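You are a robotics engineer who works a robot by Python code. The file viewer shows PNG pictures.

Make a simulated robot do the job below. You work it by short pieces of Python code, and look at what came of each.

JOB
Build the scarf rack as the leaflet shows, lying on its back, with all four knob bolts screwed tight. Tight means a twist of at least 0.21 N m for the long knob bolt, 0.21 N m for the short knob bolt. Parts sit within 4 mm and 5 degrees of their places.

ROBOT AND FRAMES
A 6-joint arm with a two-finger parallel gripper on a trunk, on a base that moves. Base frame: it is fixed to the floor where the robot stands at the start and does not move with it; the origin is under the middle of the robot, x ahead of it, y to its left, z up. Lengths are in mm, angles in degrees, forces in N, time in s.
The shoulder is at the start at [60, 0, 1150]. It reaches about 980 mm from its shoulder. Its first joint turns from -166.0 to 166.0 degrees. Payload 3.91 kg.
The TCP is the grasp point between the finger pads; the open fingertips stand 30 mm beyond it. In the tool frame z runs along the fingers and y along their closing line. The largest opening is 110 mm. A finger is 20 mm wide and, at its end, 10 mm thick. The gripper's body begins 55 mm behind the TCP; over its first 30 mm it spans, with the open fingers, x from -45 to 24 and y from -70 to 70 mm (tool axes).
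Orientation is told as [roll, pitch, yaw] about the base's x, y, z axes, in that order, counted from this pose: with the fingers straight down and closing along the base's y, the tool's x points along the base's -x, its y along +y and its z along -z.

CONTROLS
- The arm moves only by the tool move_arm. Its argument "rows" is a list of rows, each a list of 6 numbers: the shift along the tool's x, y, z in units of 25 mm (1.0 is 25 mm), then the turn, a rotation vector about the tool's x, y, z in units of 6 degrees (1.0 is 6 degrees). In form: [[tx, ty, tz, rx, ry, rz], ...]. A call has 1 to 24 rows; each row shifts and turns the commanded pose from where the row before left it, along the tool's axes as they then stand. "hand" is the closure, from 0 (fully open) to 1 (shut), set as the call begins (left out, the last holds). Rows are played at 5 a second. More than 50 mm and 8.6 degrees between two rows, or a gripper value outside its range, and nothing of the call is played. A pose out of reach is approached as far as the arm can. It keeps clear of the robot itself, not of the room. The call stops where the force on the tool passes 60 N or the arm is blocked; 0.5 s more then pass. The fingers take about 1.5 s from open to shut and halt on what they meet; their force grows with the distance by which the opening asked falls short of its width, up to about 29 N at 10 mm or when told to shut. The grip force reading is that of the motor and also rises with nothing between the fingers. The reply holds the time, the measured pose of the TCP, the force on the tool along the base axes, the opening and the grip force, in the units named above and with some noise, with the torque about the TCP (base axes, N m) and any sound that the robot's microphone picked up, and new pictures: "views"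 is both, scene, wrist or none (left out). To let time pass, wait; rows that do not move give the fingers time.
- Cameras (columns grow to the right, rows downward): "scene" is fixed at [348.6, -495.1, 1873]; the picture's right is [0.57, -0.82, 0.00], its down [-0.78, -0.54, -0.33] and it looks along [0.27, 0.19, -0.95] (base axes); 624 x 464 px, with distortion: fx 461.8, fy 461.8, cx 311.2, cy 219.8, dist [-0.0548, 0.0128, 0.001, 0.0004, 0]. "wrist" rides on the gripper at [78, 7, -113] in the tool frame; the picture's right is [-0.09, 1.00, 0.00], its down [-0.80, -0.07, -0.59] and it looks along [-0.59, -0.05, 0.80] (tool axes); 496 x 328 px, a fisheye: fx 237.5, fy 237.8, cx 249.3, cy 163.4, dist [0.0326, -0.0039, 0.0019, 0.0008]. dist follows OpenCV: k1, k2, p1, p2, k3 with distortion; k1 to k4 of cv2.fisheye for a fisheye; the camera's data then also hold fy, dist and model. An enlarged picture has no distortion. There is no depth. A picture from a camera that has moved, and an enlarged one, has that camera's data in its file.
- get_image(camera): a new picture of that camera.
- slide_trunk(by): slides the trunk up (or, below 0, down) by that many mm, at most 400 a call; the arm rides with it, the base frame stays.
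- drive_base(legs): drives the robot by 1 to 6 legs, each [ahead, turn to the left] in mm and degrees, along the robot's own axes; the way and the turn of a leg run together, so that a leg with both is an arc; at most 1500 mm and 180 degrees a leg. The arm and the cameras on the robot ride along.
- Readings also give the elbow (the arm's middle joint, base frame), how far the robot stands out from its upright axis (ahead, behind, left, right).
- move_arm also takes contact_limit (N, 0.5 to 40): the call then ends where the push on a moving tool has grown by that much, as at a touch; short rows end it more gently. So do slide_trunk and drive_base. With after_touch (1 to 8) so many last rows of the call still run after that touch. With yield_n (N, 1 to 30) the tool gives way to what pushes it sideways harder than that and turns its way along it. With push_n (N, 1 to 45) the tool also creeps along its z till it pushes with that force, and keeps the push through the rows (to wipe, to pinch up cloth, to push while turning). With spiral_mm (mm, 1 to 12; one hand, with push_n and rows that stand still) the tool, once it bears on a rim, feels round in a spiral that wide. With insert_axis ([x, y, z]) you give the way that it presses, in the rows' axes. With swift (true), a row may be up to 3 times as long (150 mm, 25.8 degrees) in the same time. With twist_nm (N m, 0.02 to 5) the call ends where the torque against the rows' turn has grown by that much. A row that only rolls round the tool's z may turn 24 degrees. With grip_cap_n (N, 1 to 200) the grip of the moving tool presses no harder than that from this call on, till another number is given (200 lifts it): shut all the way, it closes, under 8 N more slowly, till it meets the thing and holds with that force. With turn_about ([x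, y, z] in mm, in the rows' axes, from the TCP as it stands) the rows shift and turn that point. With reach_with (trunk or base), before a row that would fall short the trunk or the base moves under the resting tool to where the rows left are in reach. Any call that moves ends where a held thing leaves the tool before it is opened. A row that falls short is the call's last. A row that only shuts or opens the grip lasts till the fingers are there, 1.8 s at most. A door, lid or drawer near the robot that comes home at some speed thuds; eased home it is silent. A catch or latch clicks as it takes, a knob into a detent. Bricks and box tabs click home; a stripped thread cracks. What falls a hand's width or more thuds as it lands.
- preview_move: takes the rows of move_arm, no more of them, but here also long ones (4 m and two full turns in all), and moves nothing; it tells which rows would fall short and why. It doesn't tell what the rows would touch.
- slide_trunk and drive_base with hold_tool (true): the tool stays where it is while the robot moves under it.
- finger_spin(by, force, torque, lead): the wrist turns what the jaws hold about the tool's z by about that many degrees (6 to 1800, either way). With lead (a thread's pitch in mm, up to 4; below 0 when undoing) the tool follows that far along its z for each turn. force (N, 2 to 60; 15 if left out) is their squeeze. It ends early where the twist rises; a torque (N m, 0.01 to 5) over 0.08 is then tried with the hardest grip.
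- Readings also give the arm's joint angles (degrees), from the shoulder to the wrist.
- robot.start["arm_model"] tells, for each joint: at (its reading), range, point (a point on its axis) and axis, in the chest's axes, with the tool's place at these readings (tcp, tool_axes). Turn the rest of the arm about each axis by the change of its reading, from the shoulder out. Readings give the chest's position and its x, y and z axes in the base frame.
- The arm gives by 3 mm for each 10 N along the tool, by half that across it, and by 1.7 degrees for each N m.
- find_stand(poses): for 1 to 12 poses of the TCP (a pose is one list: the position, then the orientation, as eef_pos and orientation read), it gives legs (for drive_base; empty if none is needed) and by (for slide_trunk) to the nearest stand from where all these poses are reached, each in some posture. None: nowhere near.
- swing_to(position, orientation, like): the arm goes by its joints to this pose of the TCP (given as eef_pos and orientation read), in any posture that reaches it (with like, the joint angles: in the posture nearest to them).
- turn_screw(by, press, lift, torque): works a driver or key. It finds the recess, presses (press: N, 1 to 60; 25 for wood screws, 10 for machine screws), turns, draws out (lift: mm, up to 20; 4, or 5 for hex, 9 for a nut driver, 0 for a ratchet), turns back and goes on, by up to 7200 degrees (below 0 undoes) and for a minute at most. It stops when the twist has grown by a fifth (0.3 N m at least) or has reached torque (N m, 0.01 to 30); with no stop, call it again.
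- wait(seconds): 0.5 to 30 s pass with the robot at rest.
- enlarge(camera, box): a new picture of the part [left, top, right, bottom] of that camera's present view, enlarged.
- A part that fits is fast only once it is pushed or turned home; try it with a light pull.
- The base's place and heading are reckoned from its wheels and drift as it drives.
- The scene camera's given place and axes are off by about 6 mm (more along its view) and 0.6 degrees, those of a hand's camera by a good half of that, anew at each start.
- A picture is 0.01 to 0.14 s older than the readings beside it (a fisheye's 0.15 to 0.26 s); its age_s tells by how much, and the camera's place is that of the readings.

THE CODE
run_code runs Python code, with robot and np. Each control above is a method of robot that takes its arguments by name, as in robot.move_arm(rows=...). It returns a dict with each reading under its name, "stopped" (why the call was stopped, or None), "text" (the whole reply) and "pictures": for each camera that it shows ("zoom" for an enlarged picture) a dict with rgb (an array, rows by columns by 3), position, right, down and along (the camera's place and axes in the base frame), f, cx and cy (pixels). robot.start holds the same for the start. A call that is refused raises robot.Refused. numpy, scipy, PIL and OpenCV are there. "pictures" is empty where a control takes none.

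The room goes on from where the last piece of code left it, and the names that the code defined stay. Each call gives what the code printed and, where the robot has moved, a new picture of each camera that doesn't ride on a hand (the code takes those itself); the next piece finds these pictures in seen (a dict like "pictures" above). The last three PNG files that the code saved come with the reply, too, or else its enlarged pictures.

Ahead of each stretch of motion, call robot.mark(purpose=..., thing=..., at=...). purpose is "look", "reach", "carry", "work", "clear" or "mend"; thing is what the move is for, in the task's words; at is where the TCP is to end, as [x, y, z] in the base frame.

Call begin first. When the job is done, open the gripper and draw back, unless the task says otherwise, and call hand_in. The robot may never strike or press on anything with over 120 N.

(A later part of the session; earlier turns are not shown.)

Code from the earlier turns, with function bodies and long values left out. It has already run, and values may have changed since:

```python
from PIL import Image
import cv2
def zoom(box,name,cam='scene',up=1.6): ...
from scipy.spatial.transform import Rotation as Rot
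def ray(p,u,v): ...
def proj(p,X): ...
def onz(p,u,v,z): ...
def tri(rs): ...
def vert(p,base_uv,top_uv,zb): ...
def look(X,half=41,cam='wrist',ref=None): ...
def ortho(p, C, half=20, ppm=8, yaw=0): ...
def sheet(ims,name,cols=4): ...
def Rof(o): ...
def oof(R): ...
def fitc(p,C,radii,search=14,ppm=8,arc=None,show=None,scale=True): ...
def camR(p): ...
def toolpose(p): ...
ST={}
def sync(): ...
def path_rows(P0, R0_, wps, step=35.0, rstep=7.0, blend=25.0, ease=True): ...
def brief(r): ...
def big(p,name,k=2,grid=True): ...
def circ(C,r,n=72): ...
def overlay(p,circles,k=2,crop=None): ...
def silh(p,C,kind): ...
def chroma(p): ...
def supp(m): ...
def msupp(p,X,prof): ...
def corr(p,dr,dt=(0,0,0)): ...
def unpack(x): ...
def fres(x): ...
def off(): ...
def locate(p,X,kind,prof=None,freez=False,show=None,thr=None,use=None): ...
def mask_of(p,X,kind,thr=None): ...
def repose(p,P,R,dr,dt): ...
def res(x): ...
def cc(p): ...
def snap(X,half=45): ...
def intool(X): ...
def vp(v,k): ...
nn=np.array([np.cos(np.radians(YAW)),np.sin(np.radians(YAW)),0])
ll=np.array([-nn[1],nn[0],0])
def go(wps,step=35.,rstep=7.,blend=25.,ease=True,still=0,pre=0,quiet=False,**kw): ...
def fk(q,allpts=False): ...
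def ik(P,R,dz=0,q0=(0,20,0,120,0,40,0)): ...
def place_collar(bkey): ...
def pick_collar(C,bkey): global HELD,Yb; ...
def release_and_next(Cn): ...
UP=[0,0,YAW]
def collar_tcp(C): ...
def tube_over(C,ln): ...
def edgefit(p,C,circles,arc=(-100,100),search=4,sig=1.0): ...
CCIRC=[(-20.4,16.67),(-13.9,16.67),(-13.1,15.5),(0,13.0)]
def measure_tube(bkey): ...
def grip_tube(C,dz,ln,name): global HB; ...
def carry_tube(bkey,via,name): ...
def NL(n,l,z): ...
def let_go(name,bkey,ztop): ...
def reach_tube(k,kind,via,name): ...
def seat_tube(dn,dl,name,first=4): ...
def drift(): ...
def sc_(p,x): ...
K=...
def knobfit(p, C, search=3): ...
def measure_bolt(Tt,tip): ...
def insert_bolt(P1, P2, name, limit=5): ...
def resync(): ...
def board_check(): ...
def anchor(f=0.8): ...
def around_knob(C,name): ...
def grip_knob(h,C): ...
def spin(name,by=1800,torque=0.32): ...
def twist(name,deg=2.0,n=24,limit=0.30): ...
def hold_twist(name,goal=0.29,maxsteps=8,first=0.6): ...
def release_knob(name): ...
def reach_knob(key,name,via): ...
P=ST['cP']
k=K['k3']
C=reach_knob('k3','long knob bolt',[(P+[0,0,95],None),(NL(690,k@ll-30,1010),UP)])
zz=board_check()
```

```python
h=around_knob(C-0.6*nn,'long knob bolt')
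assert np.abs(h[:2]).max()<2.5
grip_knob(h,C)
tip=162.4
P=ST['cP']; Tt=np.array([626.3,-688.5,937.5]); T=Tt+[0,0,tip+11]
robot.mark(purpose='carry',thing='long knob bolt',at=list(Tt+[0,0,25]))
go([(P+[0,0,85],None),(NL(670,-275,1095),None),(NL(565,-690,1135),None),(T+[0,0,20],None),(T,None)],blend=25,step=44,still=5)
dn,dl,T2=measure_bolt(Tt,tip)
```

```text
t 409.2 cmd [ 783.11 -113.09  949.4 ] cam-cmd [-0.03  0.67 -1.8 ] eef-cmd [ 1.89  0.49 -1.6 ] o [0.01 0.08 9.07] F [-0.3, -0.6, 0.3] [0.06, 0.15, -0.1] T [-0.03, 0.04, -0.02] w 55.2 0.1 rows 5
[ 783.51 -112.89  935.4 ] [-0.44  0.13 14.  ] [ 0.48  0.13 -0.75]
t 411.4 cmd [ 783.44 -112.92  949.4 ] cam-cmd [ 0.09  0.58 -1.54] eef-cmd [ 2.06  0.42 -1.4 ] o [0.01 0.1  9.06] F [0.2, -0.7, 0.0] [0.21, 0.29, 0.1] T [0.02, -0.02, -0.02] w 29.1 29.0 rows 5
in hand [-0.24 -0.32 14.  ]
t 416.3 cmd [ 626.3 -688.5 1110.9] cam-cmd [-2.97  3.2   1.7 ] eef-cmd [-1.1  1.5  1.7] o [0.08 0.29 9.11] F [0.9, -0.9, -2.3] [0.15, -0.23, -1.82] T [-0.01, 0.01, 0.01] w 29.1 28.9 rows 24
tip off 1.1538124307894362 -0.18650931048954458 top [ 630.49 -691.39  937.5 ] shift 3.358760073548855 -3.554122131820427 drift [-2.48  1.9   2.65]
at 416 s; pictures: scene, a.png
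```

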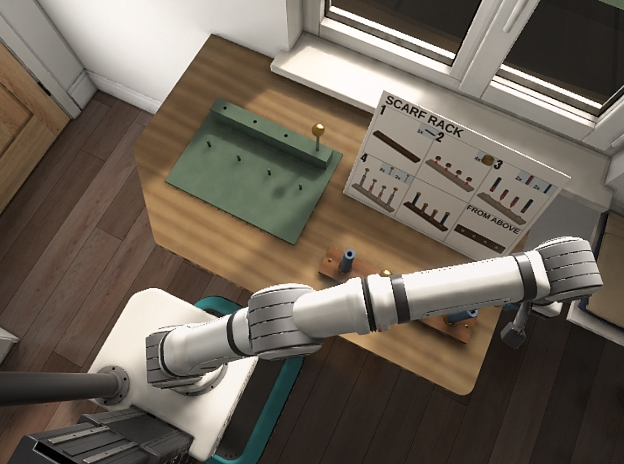

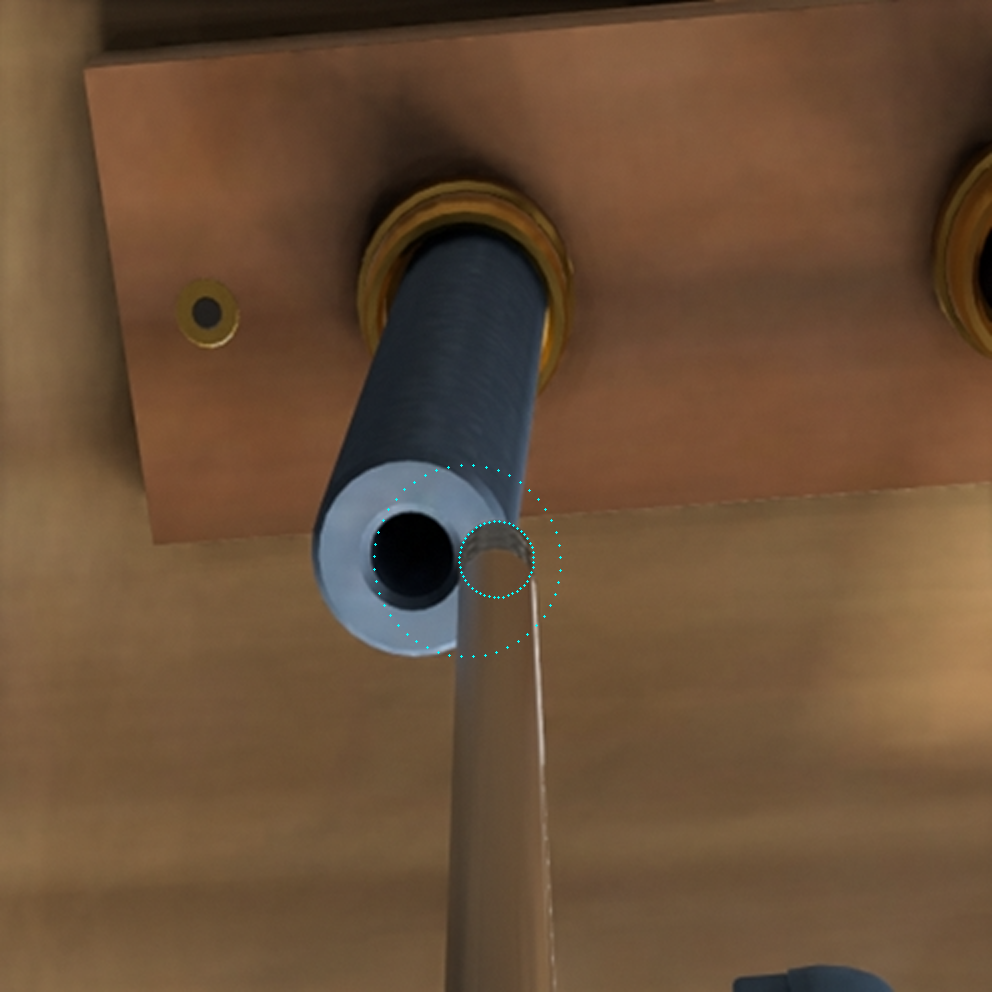

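```python
ST['r']=robot.wait(seconds=0.5); sync(); print(drift())
def measure_bolt2(Tg,Cg,tip,dz=0):
    p=snap(Tg+[0,0,-15],41); Xt=ST['cP']+tip*ST['R'][:,2]
    T2=edgefit(p,Tg+[0,0,dz],[(0,10.5)],arc=(-130,130),search=4); X2_=edgefit(p,Xt,[(0.7,4.0)],arc=(-80,80),search=2.5)
    C2=edgefit(p,Cg+[0,0,dz],CCIRC,search=4)
    Image.fromarray(overlay(cc(p),[(T2,10.5),(X2_+[0,0,.7],4),(C2-[0,0,13.9],16.67)],2)).save('a.png')
    d=T2-X2_; e=C2-T2; print('tip off',(X2_-Xt)@nn,(X2_-Xt)@ll,'top',T2,'collar',C2,'\nshift to top',d@nn,d@ll,'top to collar',e@nn,e@ll,'drift',drift()); return d,T2,C2
d,T2,C2=measure_bolt2(np.array([631.,-697,937.5]),np.array([629.,-691,821]),tip,dz=-2.5)
```

```text
[-2.43  1.9   2.55]
tip off 1.1895047142115451 -0.2232890414767428 top [ 630.98 -697.87  935.  ] collar [ 628.02 -692.61  818.5 ] 
shift to top 2.7930766206891646 -10.001736967493459 top to collar -2.109239843031458 5.663617611937787 drift [-2.43  1.9   2.55]
at 417 s; pictures: scene, a.png
```

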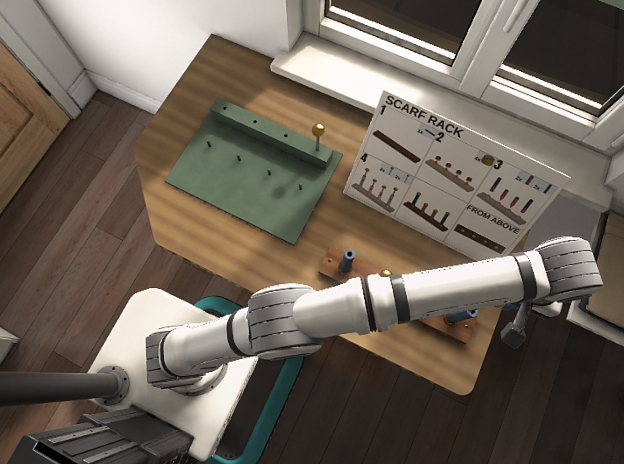

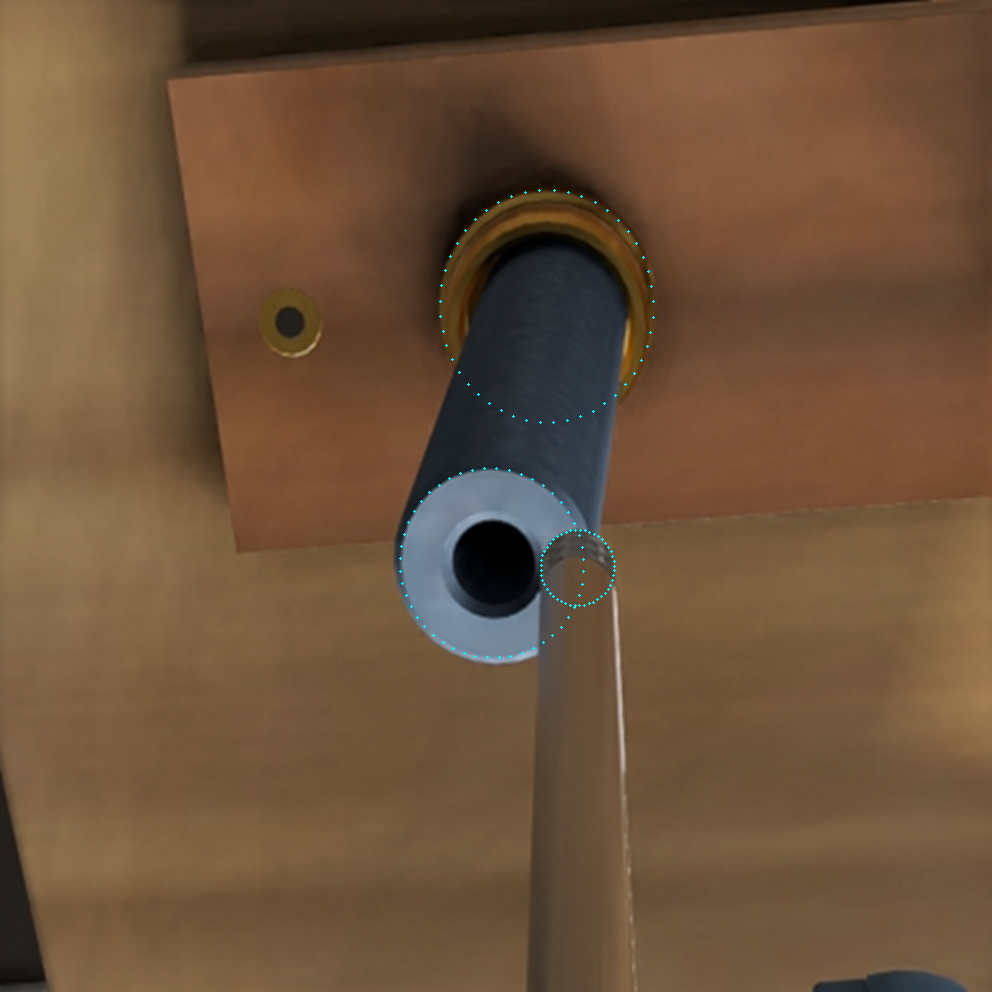

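```python
robot.mark(purpose='carry',thing='long knob bolt',at=list(Tt+[0,0,25]))
go([(ST['cP']+1.8*nn-9.0*ll+[0,0,-6],None)],step=7,ease=False,still=4)
d,T2,C2=measure_bolt2(np.array([629.5,-697,937.5]),np.array([627.5,-691.5,821]),tip,dz=-drift()[2]*0.8)
```

```text
t 418.1 cmd [ 629.49 -697.11 1104.9 ] cam-cmd [-2.95  1.59  1.31] eef-cmd [-0.19  2.11  0.5 ] o [0.12 0.28 9.19] F [-0.6, -0.1, -1.2] [-0.03, -0.25, -1.48] T [-0.02, 0.03, 0.0] w 29.1 29.1 rows 6
tip off -1.4841316157782116 0.6124636859123115 top [ 629.8  -696.39  936.02] collar [ 626.94 -691.06  819.52] 
shift to top 2.6926766502760713 -0.2857554876967357 top to collar -1.9899282888248233 5.704856491183048 drift [-2.02  1.4   1.85]
at 418 s; pictures: scene, a.png
```

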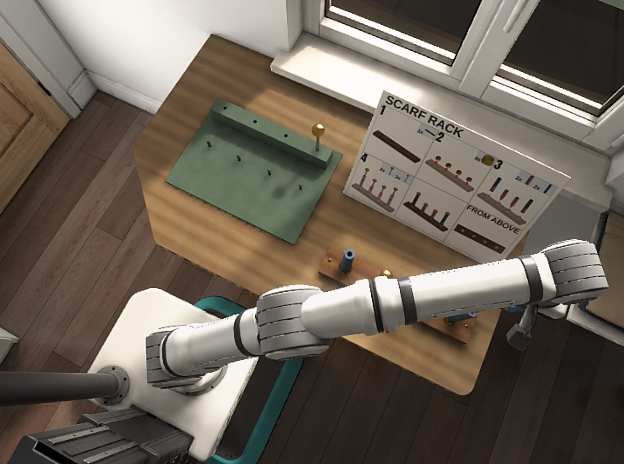

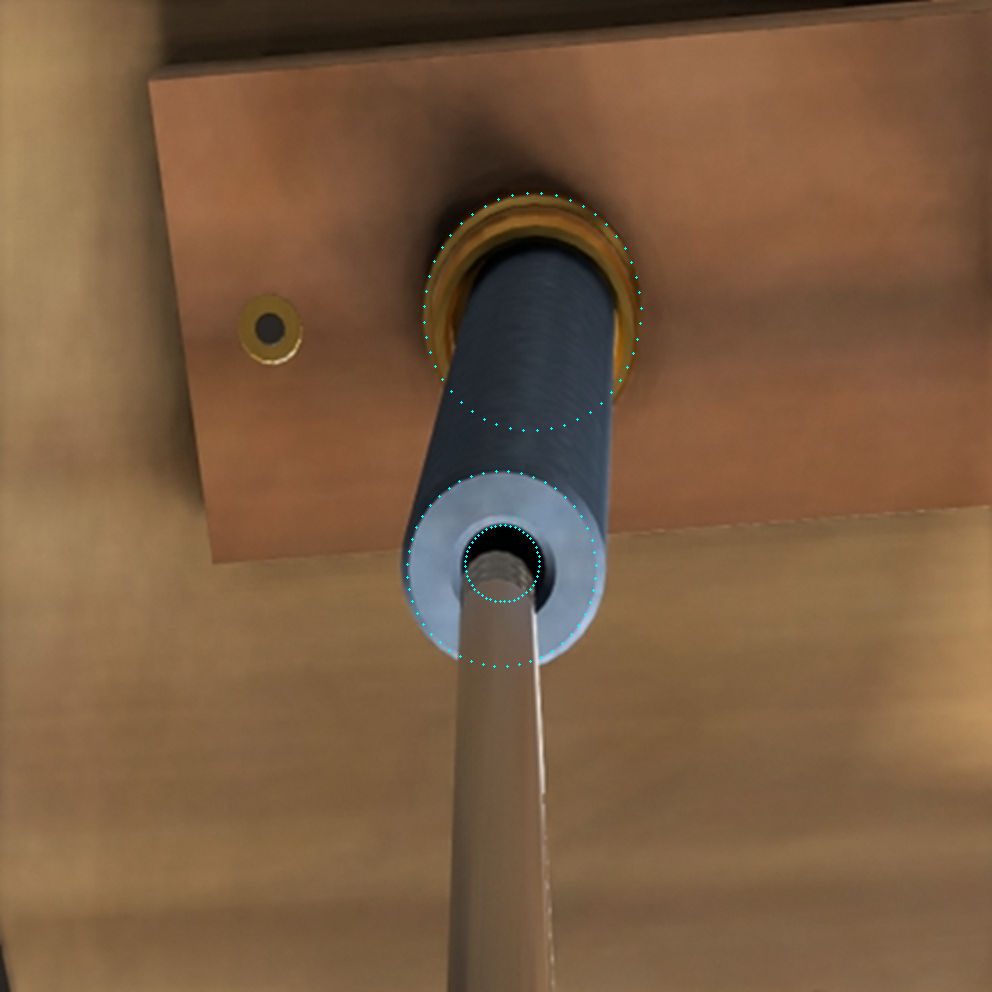

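```python
P=ST['cP'].copy(); P1=P+0.6*ll+[0,0,-17]; P2=np.array([627.0,-690.5,1060.]); P3=np.array([626.2,-689.5,985.])
r1,Pa,_=path_rows(P,ST['cR'],[(P1,None)],step=4,ease=False)
r2,Pb,_=path_rows(Pa,ST['cR'],[(P2,None)],step=7,ease=False)
r3,Pc,_=path_rows(Pb,ST['cR'],[(P3,None)],step=15,ease=False)
r=robot.move_arm(rows=r1+r2+r3+[[0.]*6]*3,contact_limit=5); ST['r']=r; ST['cP']=Pc; print(sync()); print(r['text']); print(drift())
Cg=np.array([626,-689,821.]); p=snap(Cg+[0,0,50],60); C2=edgefit(p,Cg,CCIRC,search=4); print(C2,intool(C2))
Image.fromarray(overlay(cc(p),[(C2-[0,0,13.9],16.67),(np.r_[C2[:2],937.5],10.5)],2)).save('a.png')
```

```text
(array([ 624.18, -689.73,  987.86]), array([0.03, 0.17, 9.13]))
clock: 424.0
eef_pos: [624.8, -689.5, 986.3]
orientation: [0.0, 0.2, 9.1]
contact_force: [0.3, -0.1, -0.4]
mean force: [0.11, -0.33, -1.23]
wrist_torque: [-0.01, -0.05, 0.0]
grip_width: 29.1
gripper_force: 29.2
joint angles: [56.8, 30.2, 0.0, 71.1, -0.1, 78.7, -56.2]
elbow: [373.7, -414.9, 1227.8]
joints allow a turn about the tool's z of: [220.0, -110.0]
trunk travel left (down, up): [-326.0, 284.0]
robot x, y, heading: [155.2, -256.3, 9.5]
stands out: [445.0, 260.0, 263.0, 562.0]
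chest position: [155.5, -255.4, 901.7]
chest axes: [[0.986, 0.167, -0.0002], [-0.167, 0.986, 0.0001], [0.0002, -0.0001, 1.0]]
[-2.16 -0.57  3.03]
[ 627.75 -690.84  821.  ] [ -1.81  -1.66 163.99]
at 424 s; pictures: scene, a.png
```

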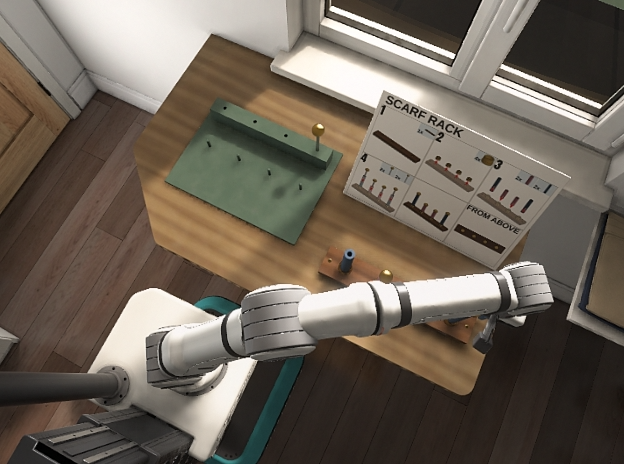

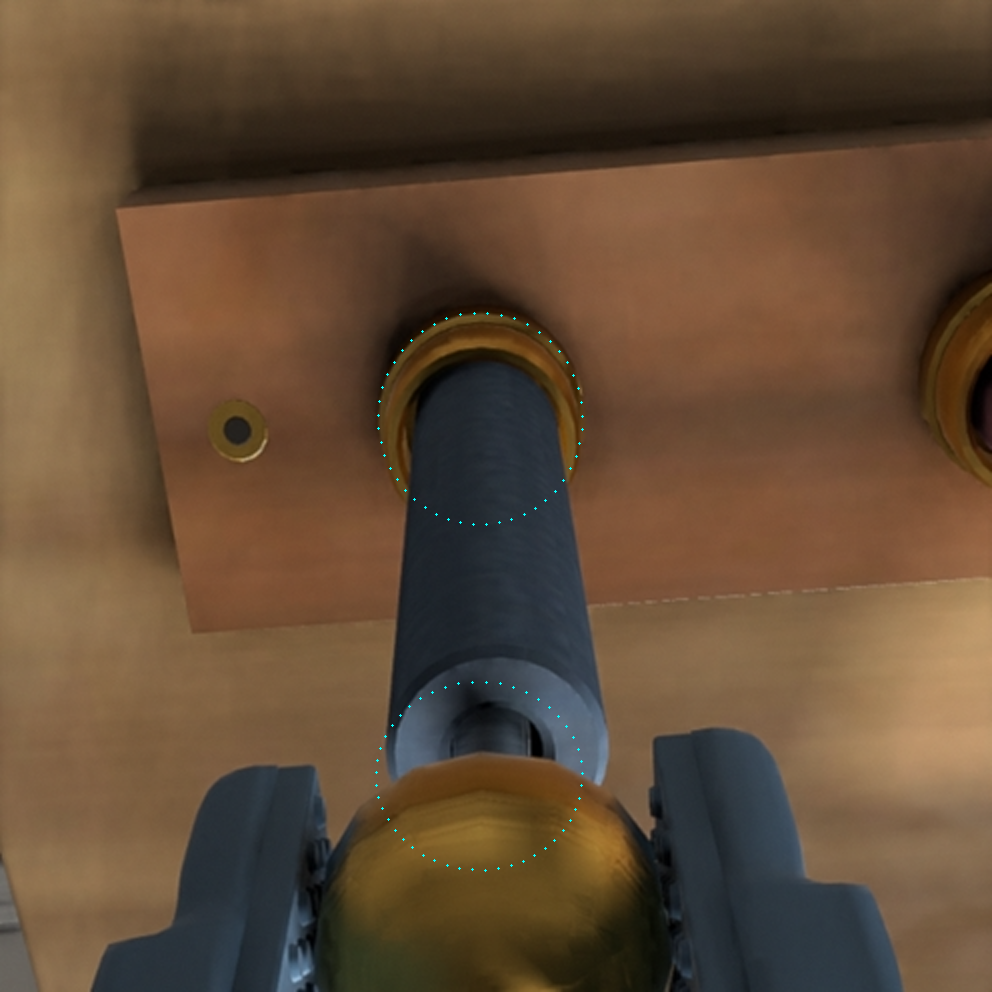

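```python
P=ST['cP']+[0.7,-1.2,0]
r=go([(P+[0,0,-8],None),(np.r_[P[:2],953.],None)],step=2.7,blend=0.1,ease=False,contact_limit=5); ST['cP'][:2]=P[:2]
print(r['eef_pos'],ST['P'])
big(snap(np.r_[P[:2],910],65),'a.png',1)
```

```text
t 426.6 cmd [ 626.8  -690.53  957.62] cam-cmd [-0.35 -0.12  2.89] eef-cmd [1.5  1.73 4.58] o [0.05 0.13 9.15] F [1.8, 1.6, -2.3]  T [-0.08, -0.01, 0.01] w 29.2 28.8 rows 12
   STOP stopped in row 10: the force on the tool changed by as much as was asked; the commanded pose now lies on the row's line, as far along as the tool got
[628.3, -688.8, 962.2] [ 626.45 -690.65  960.52]
at 427 s; pictures: scene, a.png
```

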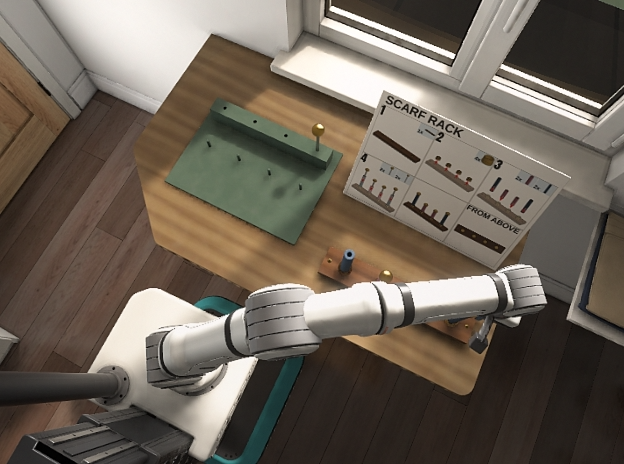

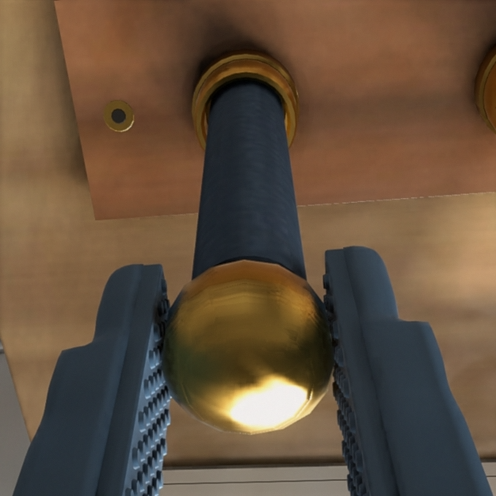

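```python
def spin(name,by=1800):
    robot.mark(purpose='work',thing=name,at=list(ST['cP']-[0,0,4]))
    r=robot.finger_spin(by=by,lead=1.25,force=15); ST['r']=r
    print('\n'.join(l for l in r['text'].split('\n') if l.split(':')[0] not in ('elbow','trunk travel left (down, up)','robot x, y, heading','stands out','chest position','chest axes')))
    resync(); board_check(); return r
def knob_height(Cg,zs):
    Cc=edgefit(snap(Cg,41),Cg,CCIRC,search=4); print('collar',Cc,intool(Cc)); ims=[]
    for z in zs:
        C3,im=knobfit(snap(np.r_[Cc[:2],zs[1]],50),np.r_[Cc[:2],z],search=4); print(z,C3,intool(C3)); ims.append(im)
    Image.fromarray(ims[1]).save('a.png')
resync()
r=spin('long knob bolt')
knob_height(np.array([626.5,-690,820.]),(941,944,947))
```

```text
clock: 487.6
eef_pos: [627.8, -689.6, 957.0]
orientation: [-0.5, 0.0, 169.2]
contact_force: [-1.7, 0.1, 0.2]
mean force: [-0.04, -0.1, -0.13]
wrist_torque: [-0.02, 0.02, -0.02]
grip_width: 45.4
gripper_force: 0.1
joint angles: [56.9, 31.4, 0.0, 73.9, 0.4, 75.0, 143.5]
fingers rolled: 1100.0
strokes: 7
board ends moved [(0.78, array([-0.41, -2.  ])), (0.85, array([-1.  , -2.09]))]
collar [ 627.14 -689.97  820.  ] [  0.09   0.87 137.67]
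941 [ 624.34 -689.37  941.  ] [-2.77 -0.03 16.68]
944 [ 625.94 -689.57  944.  ] [-1.16 -0.16 13.68]
947 [ 627.14 -690.17  947.  ] [ 0.13  0.19 10.67]
at 488 s; pictures: scene, a.png
```

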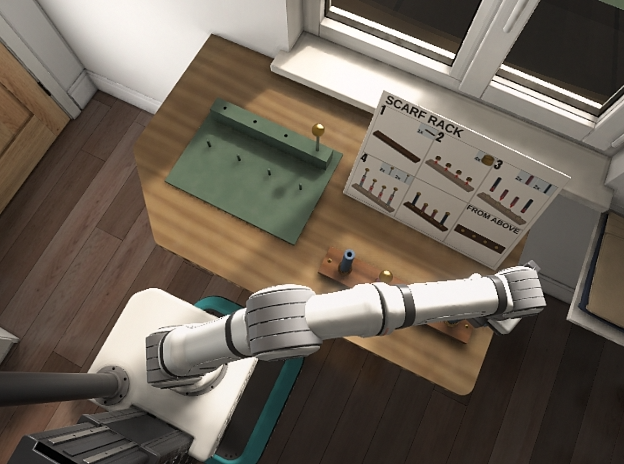

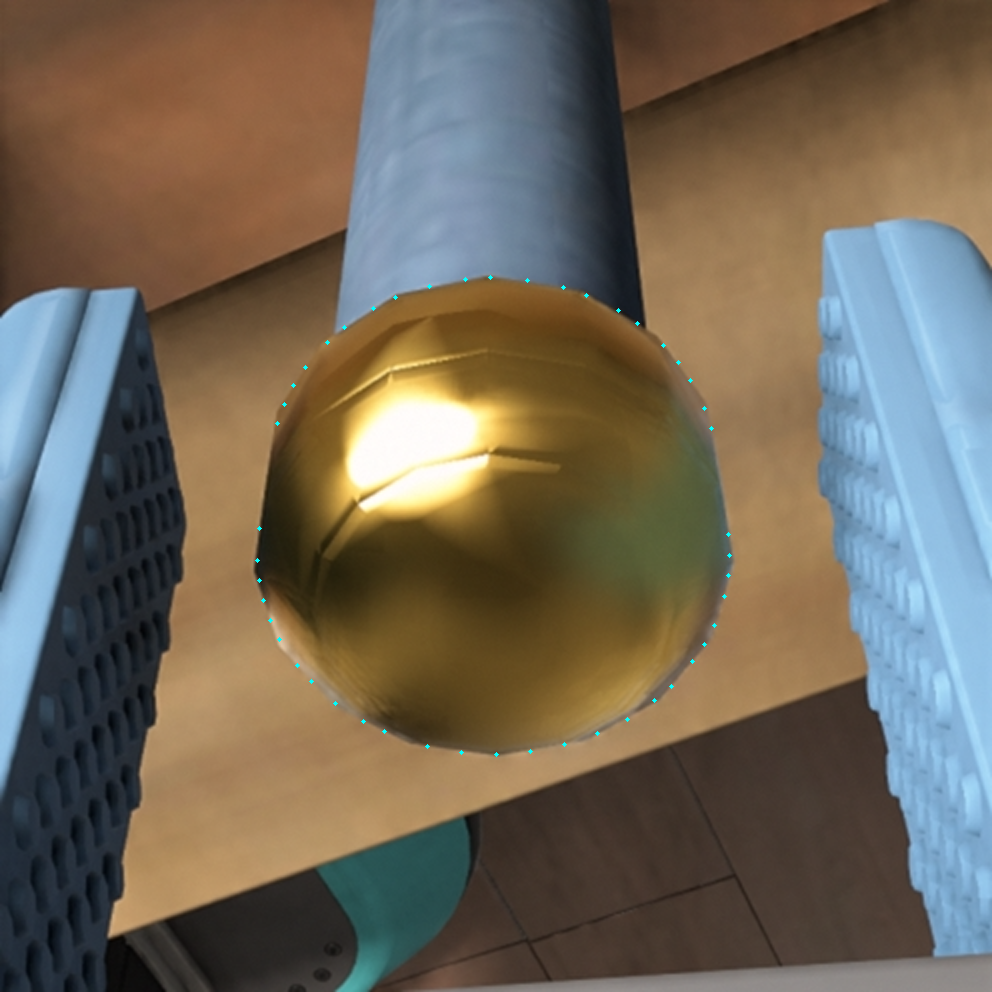

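```python
def short(r): print('\n'.join(l for l in r['text'].split('\n') if l.split(':')[0] not in ('elbow','trunk travel left (down, up)','robot x, y, heading','stands out','chest position','chest axes')))
def wind_back(name,to=-162):
    robot.mark(purpose='work',thing=name,at=list(ST['cP']))
    j6=ST['r']['joint angles'][-1]; tot=j6-to
    yaw=oof(ST['cR'])[2]; Rn=Rof([0,0,yaw+6]); rv=np.degrees(Rot.from_matrix(ST['cR'].T@Rn).as_rotvec())/6
    n=int(np.ceil((tot-6)/23.5)); rows=[[0,0,0,*map(float,rv)]]+[[0,0,0,0,0,-(tot-6)/n/6]]*n+[[0.]*6]*2
    r=robot.move_arm(rows=rows); ST['r']=r; ST['cR']=Rof([0,0,yaw+tot]); print(sync(),r['joint angles'],r['eef_pos'],ST['cP'])
def stroke(name,deg,limit=0.22,rate=8.0):
    robot.mark(purpose='work',thing=name,at=list(ST['cP']))
    n=int(round(deg/rate)); r=robot.move_arm(rows=[[0,0,1.3*rate/360/25,0,0,rate/6]]*n,twist_nm=limit); ST['r']=r; short(r); print(sync()); return r
wind_back('long knob bolt')
knob_height(np.array([626.5,-690,820.]),(941,944,947))
```

```text
(array([ 628.23, -690.97,  957.2 ]), array([  0.16,  -0.01, 114.81])) [56.6, 31.3, 0.0, 74.0, -0.1, 74.8, -161.9] [629.0, -690.9, 957.5] [ 627.03 -690.04  957.68]
collar [ 625.89 -689.77  820.  ] [ -0.69   0.54 137.68]
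941 [ 625.89 -687.77  941.  ] [-2.53  0.04 16.68]
944 [ 626.09 -689.17  944.  ] [-1.18  0.45 13.68]
947 [ 627.09 -690.37  947.  ] [ 0.33  0.06 10.68]
at 491 s; pictures: scene, a.png
```

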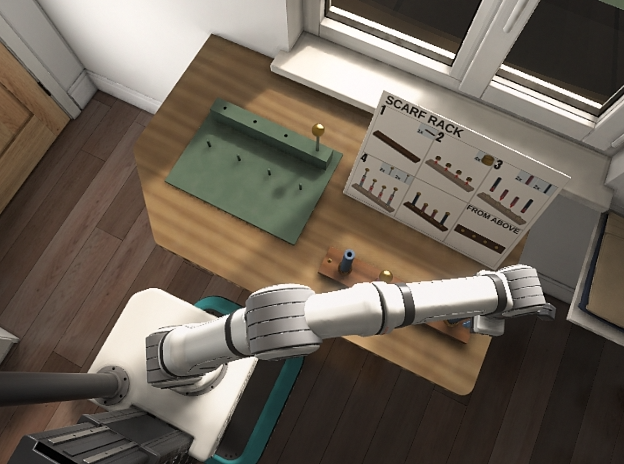

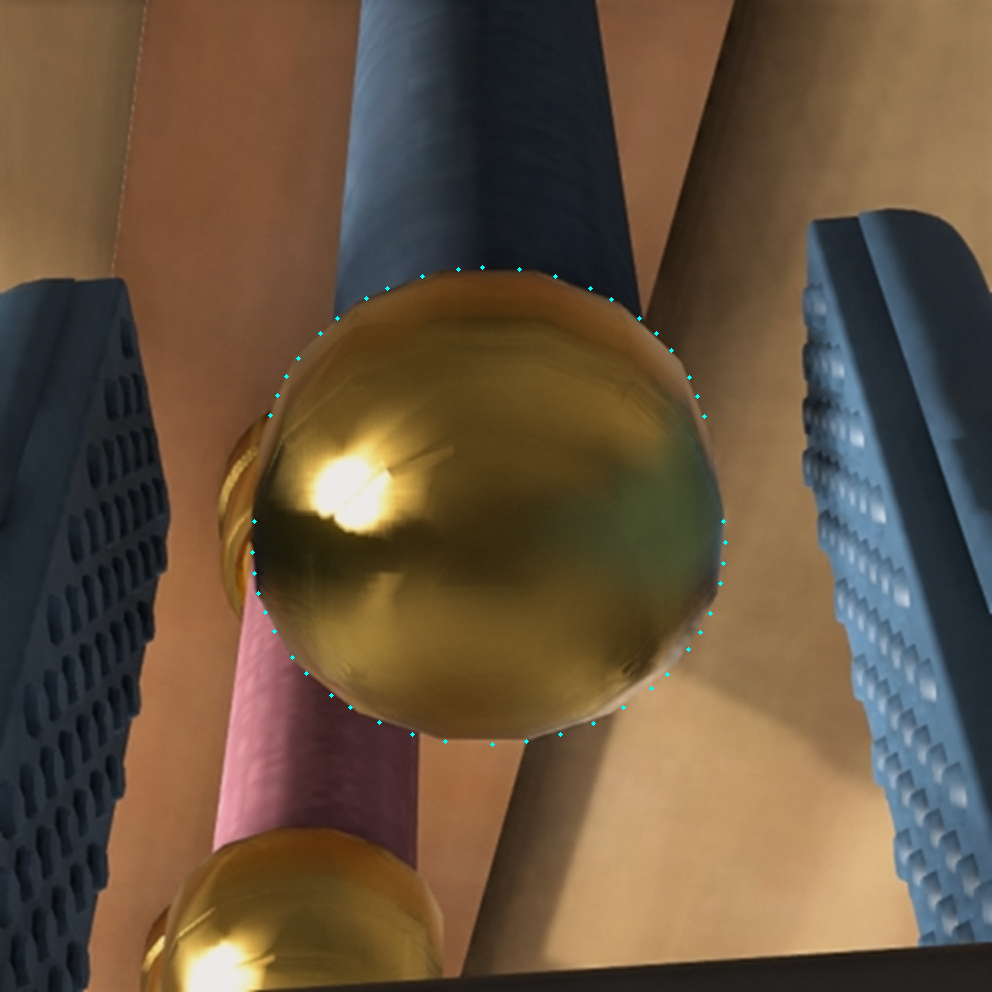

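```python
robot.mark(purpose='work',thing='long knob bolt',at=list(ST['cP']))
r=robot.move_arm(rows=[[-0.7/25,0.3/25,0,0,0,0]]+[[0.]*6]*4,hand=1.0,grip_cap_n=15); short(r)
r=stroke('long knob bolt',160)
if not r['stopped']: r=stroke('long knob bolt',160)
board_check();
```

```text
clock: 493.6
eef_pos: [627.9, -689.7, 955.3]
orientation: [0.1, -0.1, 114.9]
contact_force: [0.1, -0.5, 3.5]
mean force: [-0.33, 0.01, 0.6]
wrist_torque: [0.01, 0.03, -0.01]
grip_width: 29.3
gripper_force: 13.7
joint angles: [56.6, 31.2, 0.0, 74.3, -0.2, 74.6, -161.9]
joints allow a turn about the tool's z of: [330.0, -10.0]
clock: 498.0
eef_pos: [628.0, -689.6, 956.8]
orientation: [0.1, -0.2, -45.3]
contact_force: [4.2, -1.2, 0.9]
wrist_torque: [0.03, 0.02, 0.02]
grip_width: 29.3
gripper_force: 13.8
joint angles: [56.8, 31.1, 0.0, 74.3, 0.1, 74.3, -1.9]
joints allow a turn about the tool's z of: [170.0, -170.0]
(array([ 626.87, -689.61,  956.54]), array([  0.14,  -0.26, -45.27]))
clock: 503.0
eef_pos: [626.2, -689.9, 955.0]
orientation: [0.0, -0.3, 154.7]
contact_force: [-1.3, 0.8, 0.5]
wrist_torque: [-0.07, -0.01, -0.01]
grip_width: 29.3
gripper_force: 13.7
joint angles: [56.7, 31.3, 0.0, 74.2, -0.1, 74.8, 158.2]
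joints allow a turn about the tool's z of: [10.0, -330.0]
(array([ 627.02, -690.71,  956.51]), array([  0.04,  -0.23, 154.7 ]))
board ends moved [(0.79, array([-0.41, -2.  ])), (0.78, array([-1.  , -2.09]))]
at 503 s; pictures: scene, 422_zoom.png
```

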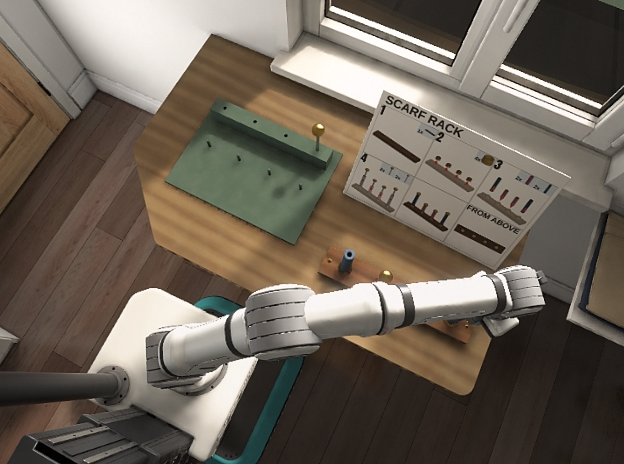

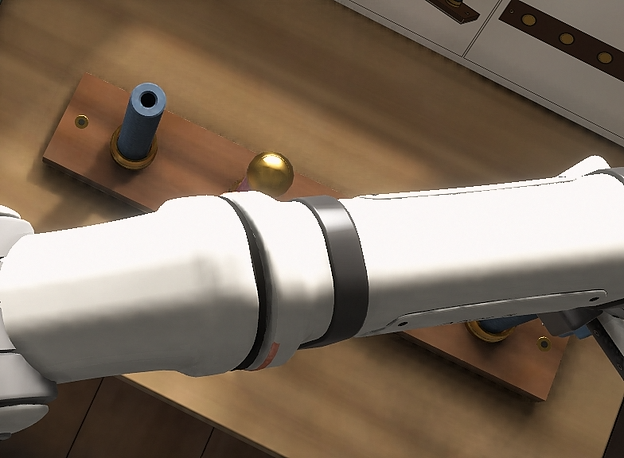

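```python
def regrip(name,to):
    robot.mark(purpose='work',thing=name,at=list(ST['cP']))
    j6=ST['r']['joint angles'][-1]; tot=j6-to; n=int(np.ceil(tot/23.5))
    r=robot.move_arm(rows=[[0.]*6]*2+[[0,0,0,0,0,-tot/n/6]]*n,hand=0.64); ST['r']=r
    r=robot.move_arm(rows=[[0.]*6],hand=1.0,grip_cap_n=15); ST['r']=r; short(r); sync()
regrip('long knob bolt',-130)
r=stroke('long knob bolt',190)
board_check();
```

```text
clock: 508.2
eef_pos: [628.2, -689.6, 957.1]
orientation: [0.0, 0.0, 83.1]
contact_force: [0.7, 0.1, -0.8]
mean force: [-0.12, 0.03, 0.35]
wrist_torque: [-0.05, 0.01, -0.01]
grip_width: 29.4
gripper_force: 13.3
joint angles: [56.7, 31.3, 0.0, 74.1, 0.0, 74.7, -130.2]
joints allow a turn about the tool's z of: [300.0, -40.0]
clock: 511.3
eef_pos: [627.9, -689.9, 956.8]
orientation: [-0.1, -0.1, 21.2]
contact_force: [-1.1, -0.4, -0.1]
wrist_torque: [0.0, -0.03, -0.03]
grip_width: 29.4
gripper_force: 13.4
joint angles: [56.7, 31.2, 0.0, 74.3, 0.0, 74.4, -68.3]
joints allow a turn about the tool's z of: [240.0, -100.0]
stopped in row 9: the torque grew by the amount asked; the commanded pose is now the measured one
(array([ 625.74, -690.35,  956.55]), array([-0.09, -0.1 , 21.1 ]))
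board ends moved [(0.79, array([-0.41, -2.  ])), (0.75, array([-1.  , -2.09]))]
at 511 s; pictures: scene, 429_zoom.png
```

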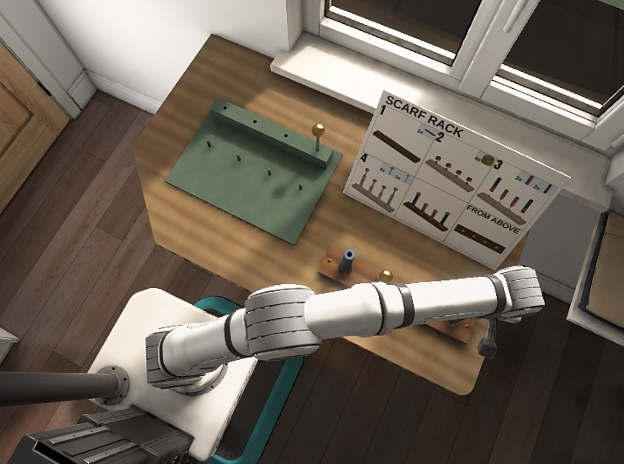

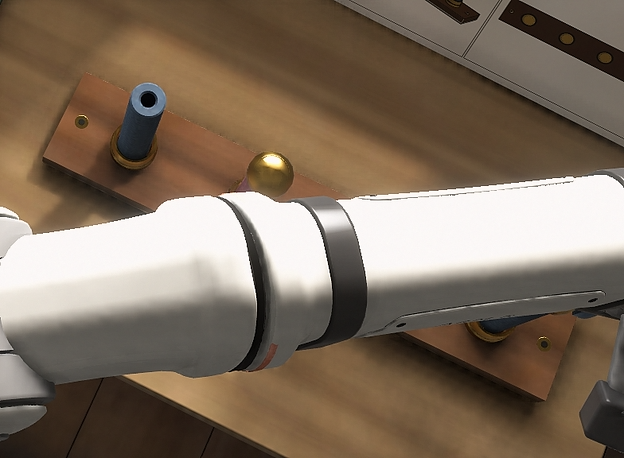

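```python
robot.mark(purpose='work',thing='long knob bolt',at=list(ST['cP']))
r=robot.move_arm(rows=[[0.]*6]*2,hand=1.0,grip_cap_n=200); print(r['gripper_force'],r['wrist_torque'])
tz=hold_twist('long knob bolt',goal=0.29,maxsteps=6,first=0.6)
```

```text
27.6 [-0.21, -0.04, 0.0]
0.6 torque [-0.06, -0.03, 0.11] yaw 20.7 20.85 F [-0.96, 0.16, -0.17] []
1.12 torque [0.07, 0.05, 0.11] yaw 20.5 20.4 F [-1.53, 1.0, 0.32] []
1.65 torque [-0.08, -0.01, 0.06] yaw 20.2 20.16 F [-1.58, 1.0, -0.38] []
2.3 torque [-0.22, -0.02, 0.15] yaw 19.4 19.43 F [-1.33, 0.65, 0.18] []
2.72 torque [-0.18, -0.06, 0.1] yaw 19.1 19.02 F [-1.65, 0.75, -0.03] []
3.27 torque [0.16, 0.03, 0.11] yaw 18.2 18.2 F [-0.92, 0.03, -0.27] []
at 517 s; pictures: scene
```

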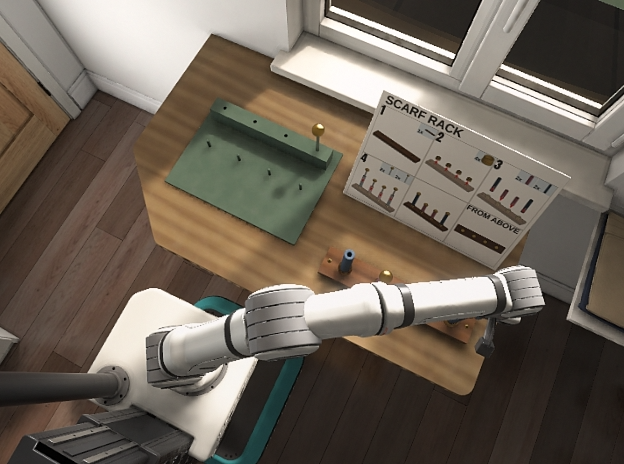

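```python
board_check()
r=twist('long knob bolt',deg=1.5,n=12,limit=0.2)
board_check();
```

```text
board ends moved [(0.78, array([-0.41, -2.  ])), (0.77, array([-1.  , -2.09]))]
clock: 520.8
eef_pos: [628.1, -689.8, 956.9]
orientation: [0.0, 0.0, 7.0]
contact_force: [-0.8, 0.4, -0.8]
wrist_torque: [0.0, -0.02, -0.11]
grip_width: 29.0
gripper_force: 27.9
joint angles: [56.7, 31.2, 0.0, 74.2, 0.0, 74.5, -54.1]
joints allow a turn about the tool's z of: [220.0, -110.0]
stopped in row 9: the torque grew by the amount asked; the commanded pose is now the measured one
(array([ 625.39, -690.01,  956.94]), array([-0.12,  0.06,  6.98]))
board ends moved [(0.79, array([ 0.2 , -1.59])), (0.8, array([-1.  , -2.09]))]
at 521 s; pictures: scene, 445_zoom.png, 448_zoom.png
```

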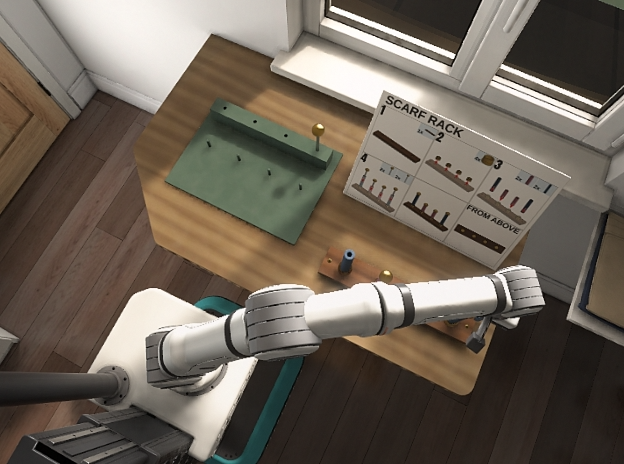

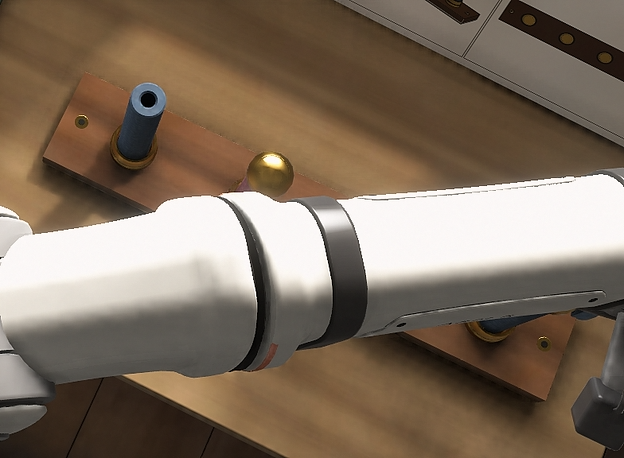

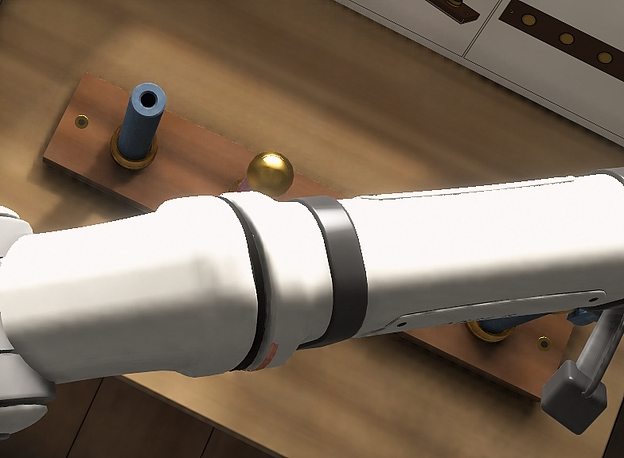

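```python
def hold_twist(name,goal=0.29,maxsteps=8,first=0.7):
    robot.mark(purpose='work',thing=name,at=list(ST['cP']))
    d=first; tot=0
    for i in range(maxsteps):
        r=robot.move_arm(rows=[[0,0,0,0,0,d/6],[0.]*6,[0.]*6]); ST['r']=r; tot+=d; sync()
        tz=r['wrist_torque'][2]; print(round(tot,2),'torque',r['wrist_torque'],'yaw',r['orientation'][2],oof(ST['R'])[2].round(2),'F',r.get('mean force'),[l for l in r['text'].split('\n') if 'sound' in l or 'heard' in l or 'crack' in l])
        if tz>=goal: break
        d=float(np.clip((goal+0.03-tz)*25,1.0,3.0))
    return tz
tz=hold_twist('long knob bolt',goal=0.31,maxsteps=4,first=0.8)
board_check();
```

```text
0.8 torque [0.04, 0.0, 0.14] yaw 6.9 6.86 F [1.77, 1.52, 0.36] []
3.8 torque [0.05, 0.02, 0.14] yaw 3.7 3.64 F [0.06, -0.04, 0.94] []
6.8 torque [0.05, 0.01, 0.25] yaw 1.1 1.1 F [-0.16, 0.27, 4.33] []
9.05 torque [0.02, -0.01, 0.25] yaw -1.1 -1.05 F [0.07, -0.02, 4.45] []
board ends moved [(0.8, array([ 0.2 , -1.59])), (0.62, array([-1.  , -2.09]))]
at 524 s; pictures: scene, 458_zoom.png
```

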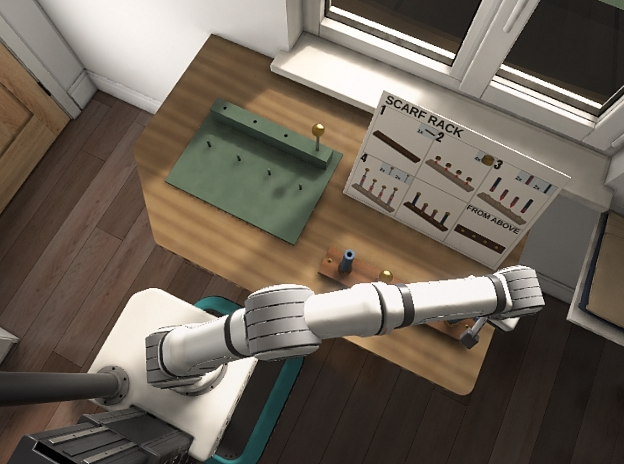

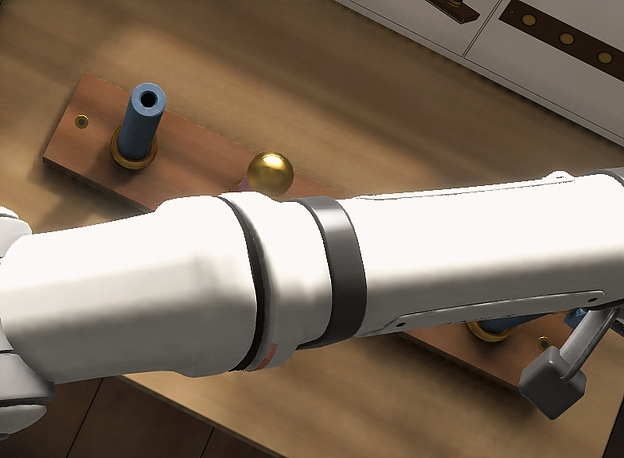

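```python
tz=hold_twist('long knob bolt',goal=0.33,maxsteps=5,first=3.0)
board_check();
```

```text
3.0 torque [0.02, -0.01, 0.25] yaw -4.3 -4.22 F [0.32, -0.21, 4.26] []
5.75 torque [0.02, -0.01, 0.23] yaw -7.0 -6.96 F [0.13, -0.19, 4.53] []
8.75 torque [0.06, -0.01, 0.2] yaw -10.2 -10.22 F [0.83, 1.78, 3.96] []
11.75 torque [-0.02, 0.01, 0.15] yaw -13.2 -13.18 F [-0.12, 0.25, 3.58] []
14.75 torque [0.01, 0.0, 0.16] yaw -15.9 -16.01 F [0.65, -0.47, 2.22] []
board ends moved [(0.81, array([ 0.2 , -1.59])), (0.35, array([-11.57,   3.8 ]))]
at 528 s; pictures: scene, 470_zoom.png
```

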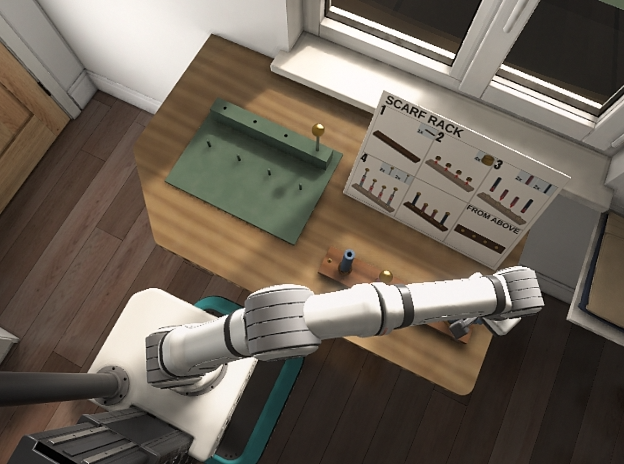

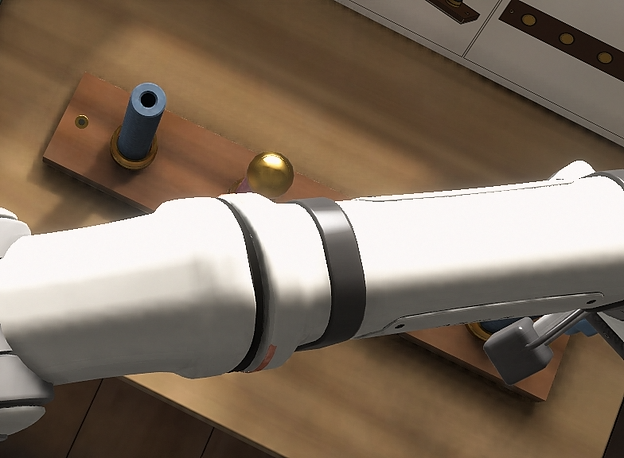

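```python
print(ST['r']['text']); resync()
def knobpic():
    return robot.enlarge(camera='wrist',box=[208,103,290,185])['pictures']['zoom']['rgb']
a=knobpic()
robot.mark(purpose='work',thing='long knob bolt',at=list(ST['cP']))
r=robot.move_arm(rows=[[0,0,0,0,0,2/6]]*4+[[0.]*6]*2); ST['r']=r; short(r); sync()
b=knobpic()
sheet([cv2.resize(x,None,fx=1.6,fy=1.6,interpolation=cv2.INTER_CUBIC) for x in (a,b)],'a.png')
```

```text
clock: 527.6
eef_pos: [627.7, -690.2, 955.9]
orientation: [0.0, -0.3, -15.9]
contact_force: [1.0, -0.3, 1.9]
mean force: [0.65, -0.47, 2.22]
wrist_torque: [0.01, 0.0, 0.16]
grip_width: 29.1
gripper_force: 27.7
joint angles: [56.8, 31.1, 0.0, 74.6, 0.1, 74.1, -31.3]
elbow: [376.5, -418.2, 1221.1]
joints allow a turn about the tool's z of: [200.0, -140.0]
trunk travel left (down, up): [-326.0, 284.0]
robot x, y, heading: [155.2, -256.3, 9.5]
stands out: [445.0, 260.0, 263.0, 568.0]
chest position: [155.3, -255.3, 901.7]
chest axes: [[0.986, 0.167, 0.0], [-0.167, 0.986, -0.0001], [-0.0001, 0.0001, 1.0]]
clock: 528.9
eef_pos: [627.6, -690.3, 955.7]
orientation: [0.1, 0.0, -23.9]
contact_force: [1.4, 0.3, 1.7]
mean force: [-0.44, -0.35, 2.58]
wrist_torque: [-0.04, 0.0, 0.25]
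grip_width: 29.1
gripper_force: 27.7
joint angles: [56.8, 31.3, 0.0, 74.3, 0.1, 74.5, -23.2]
joints allow a turn about the tool's z of: [190.0, -150.0]
at 529 s; pictures: scene, a.png
```

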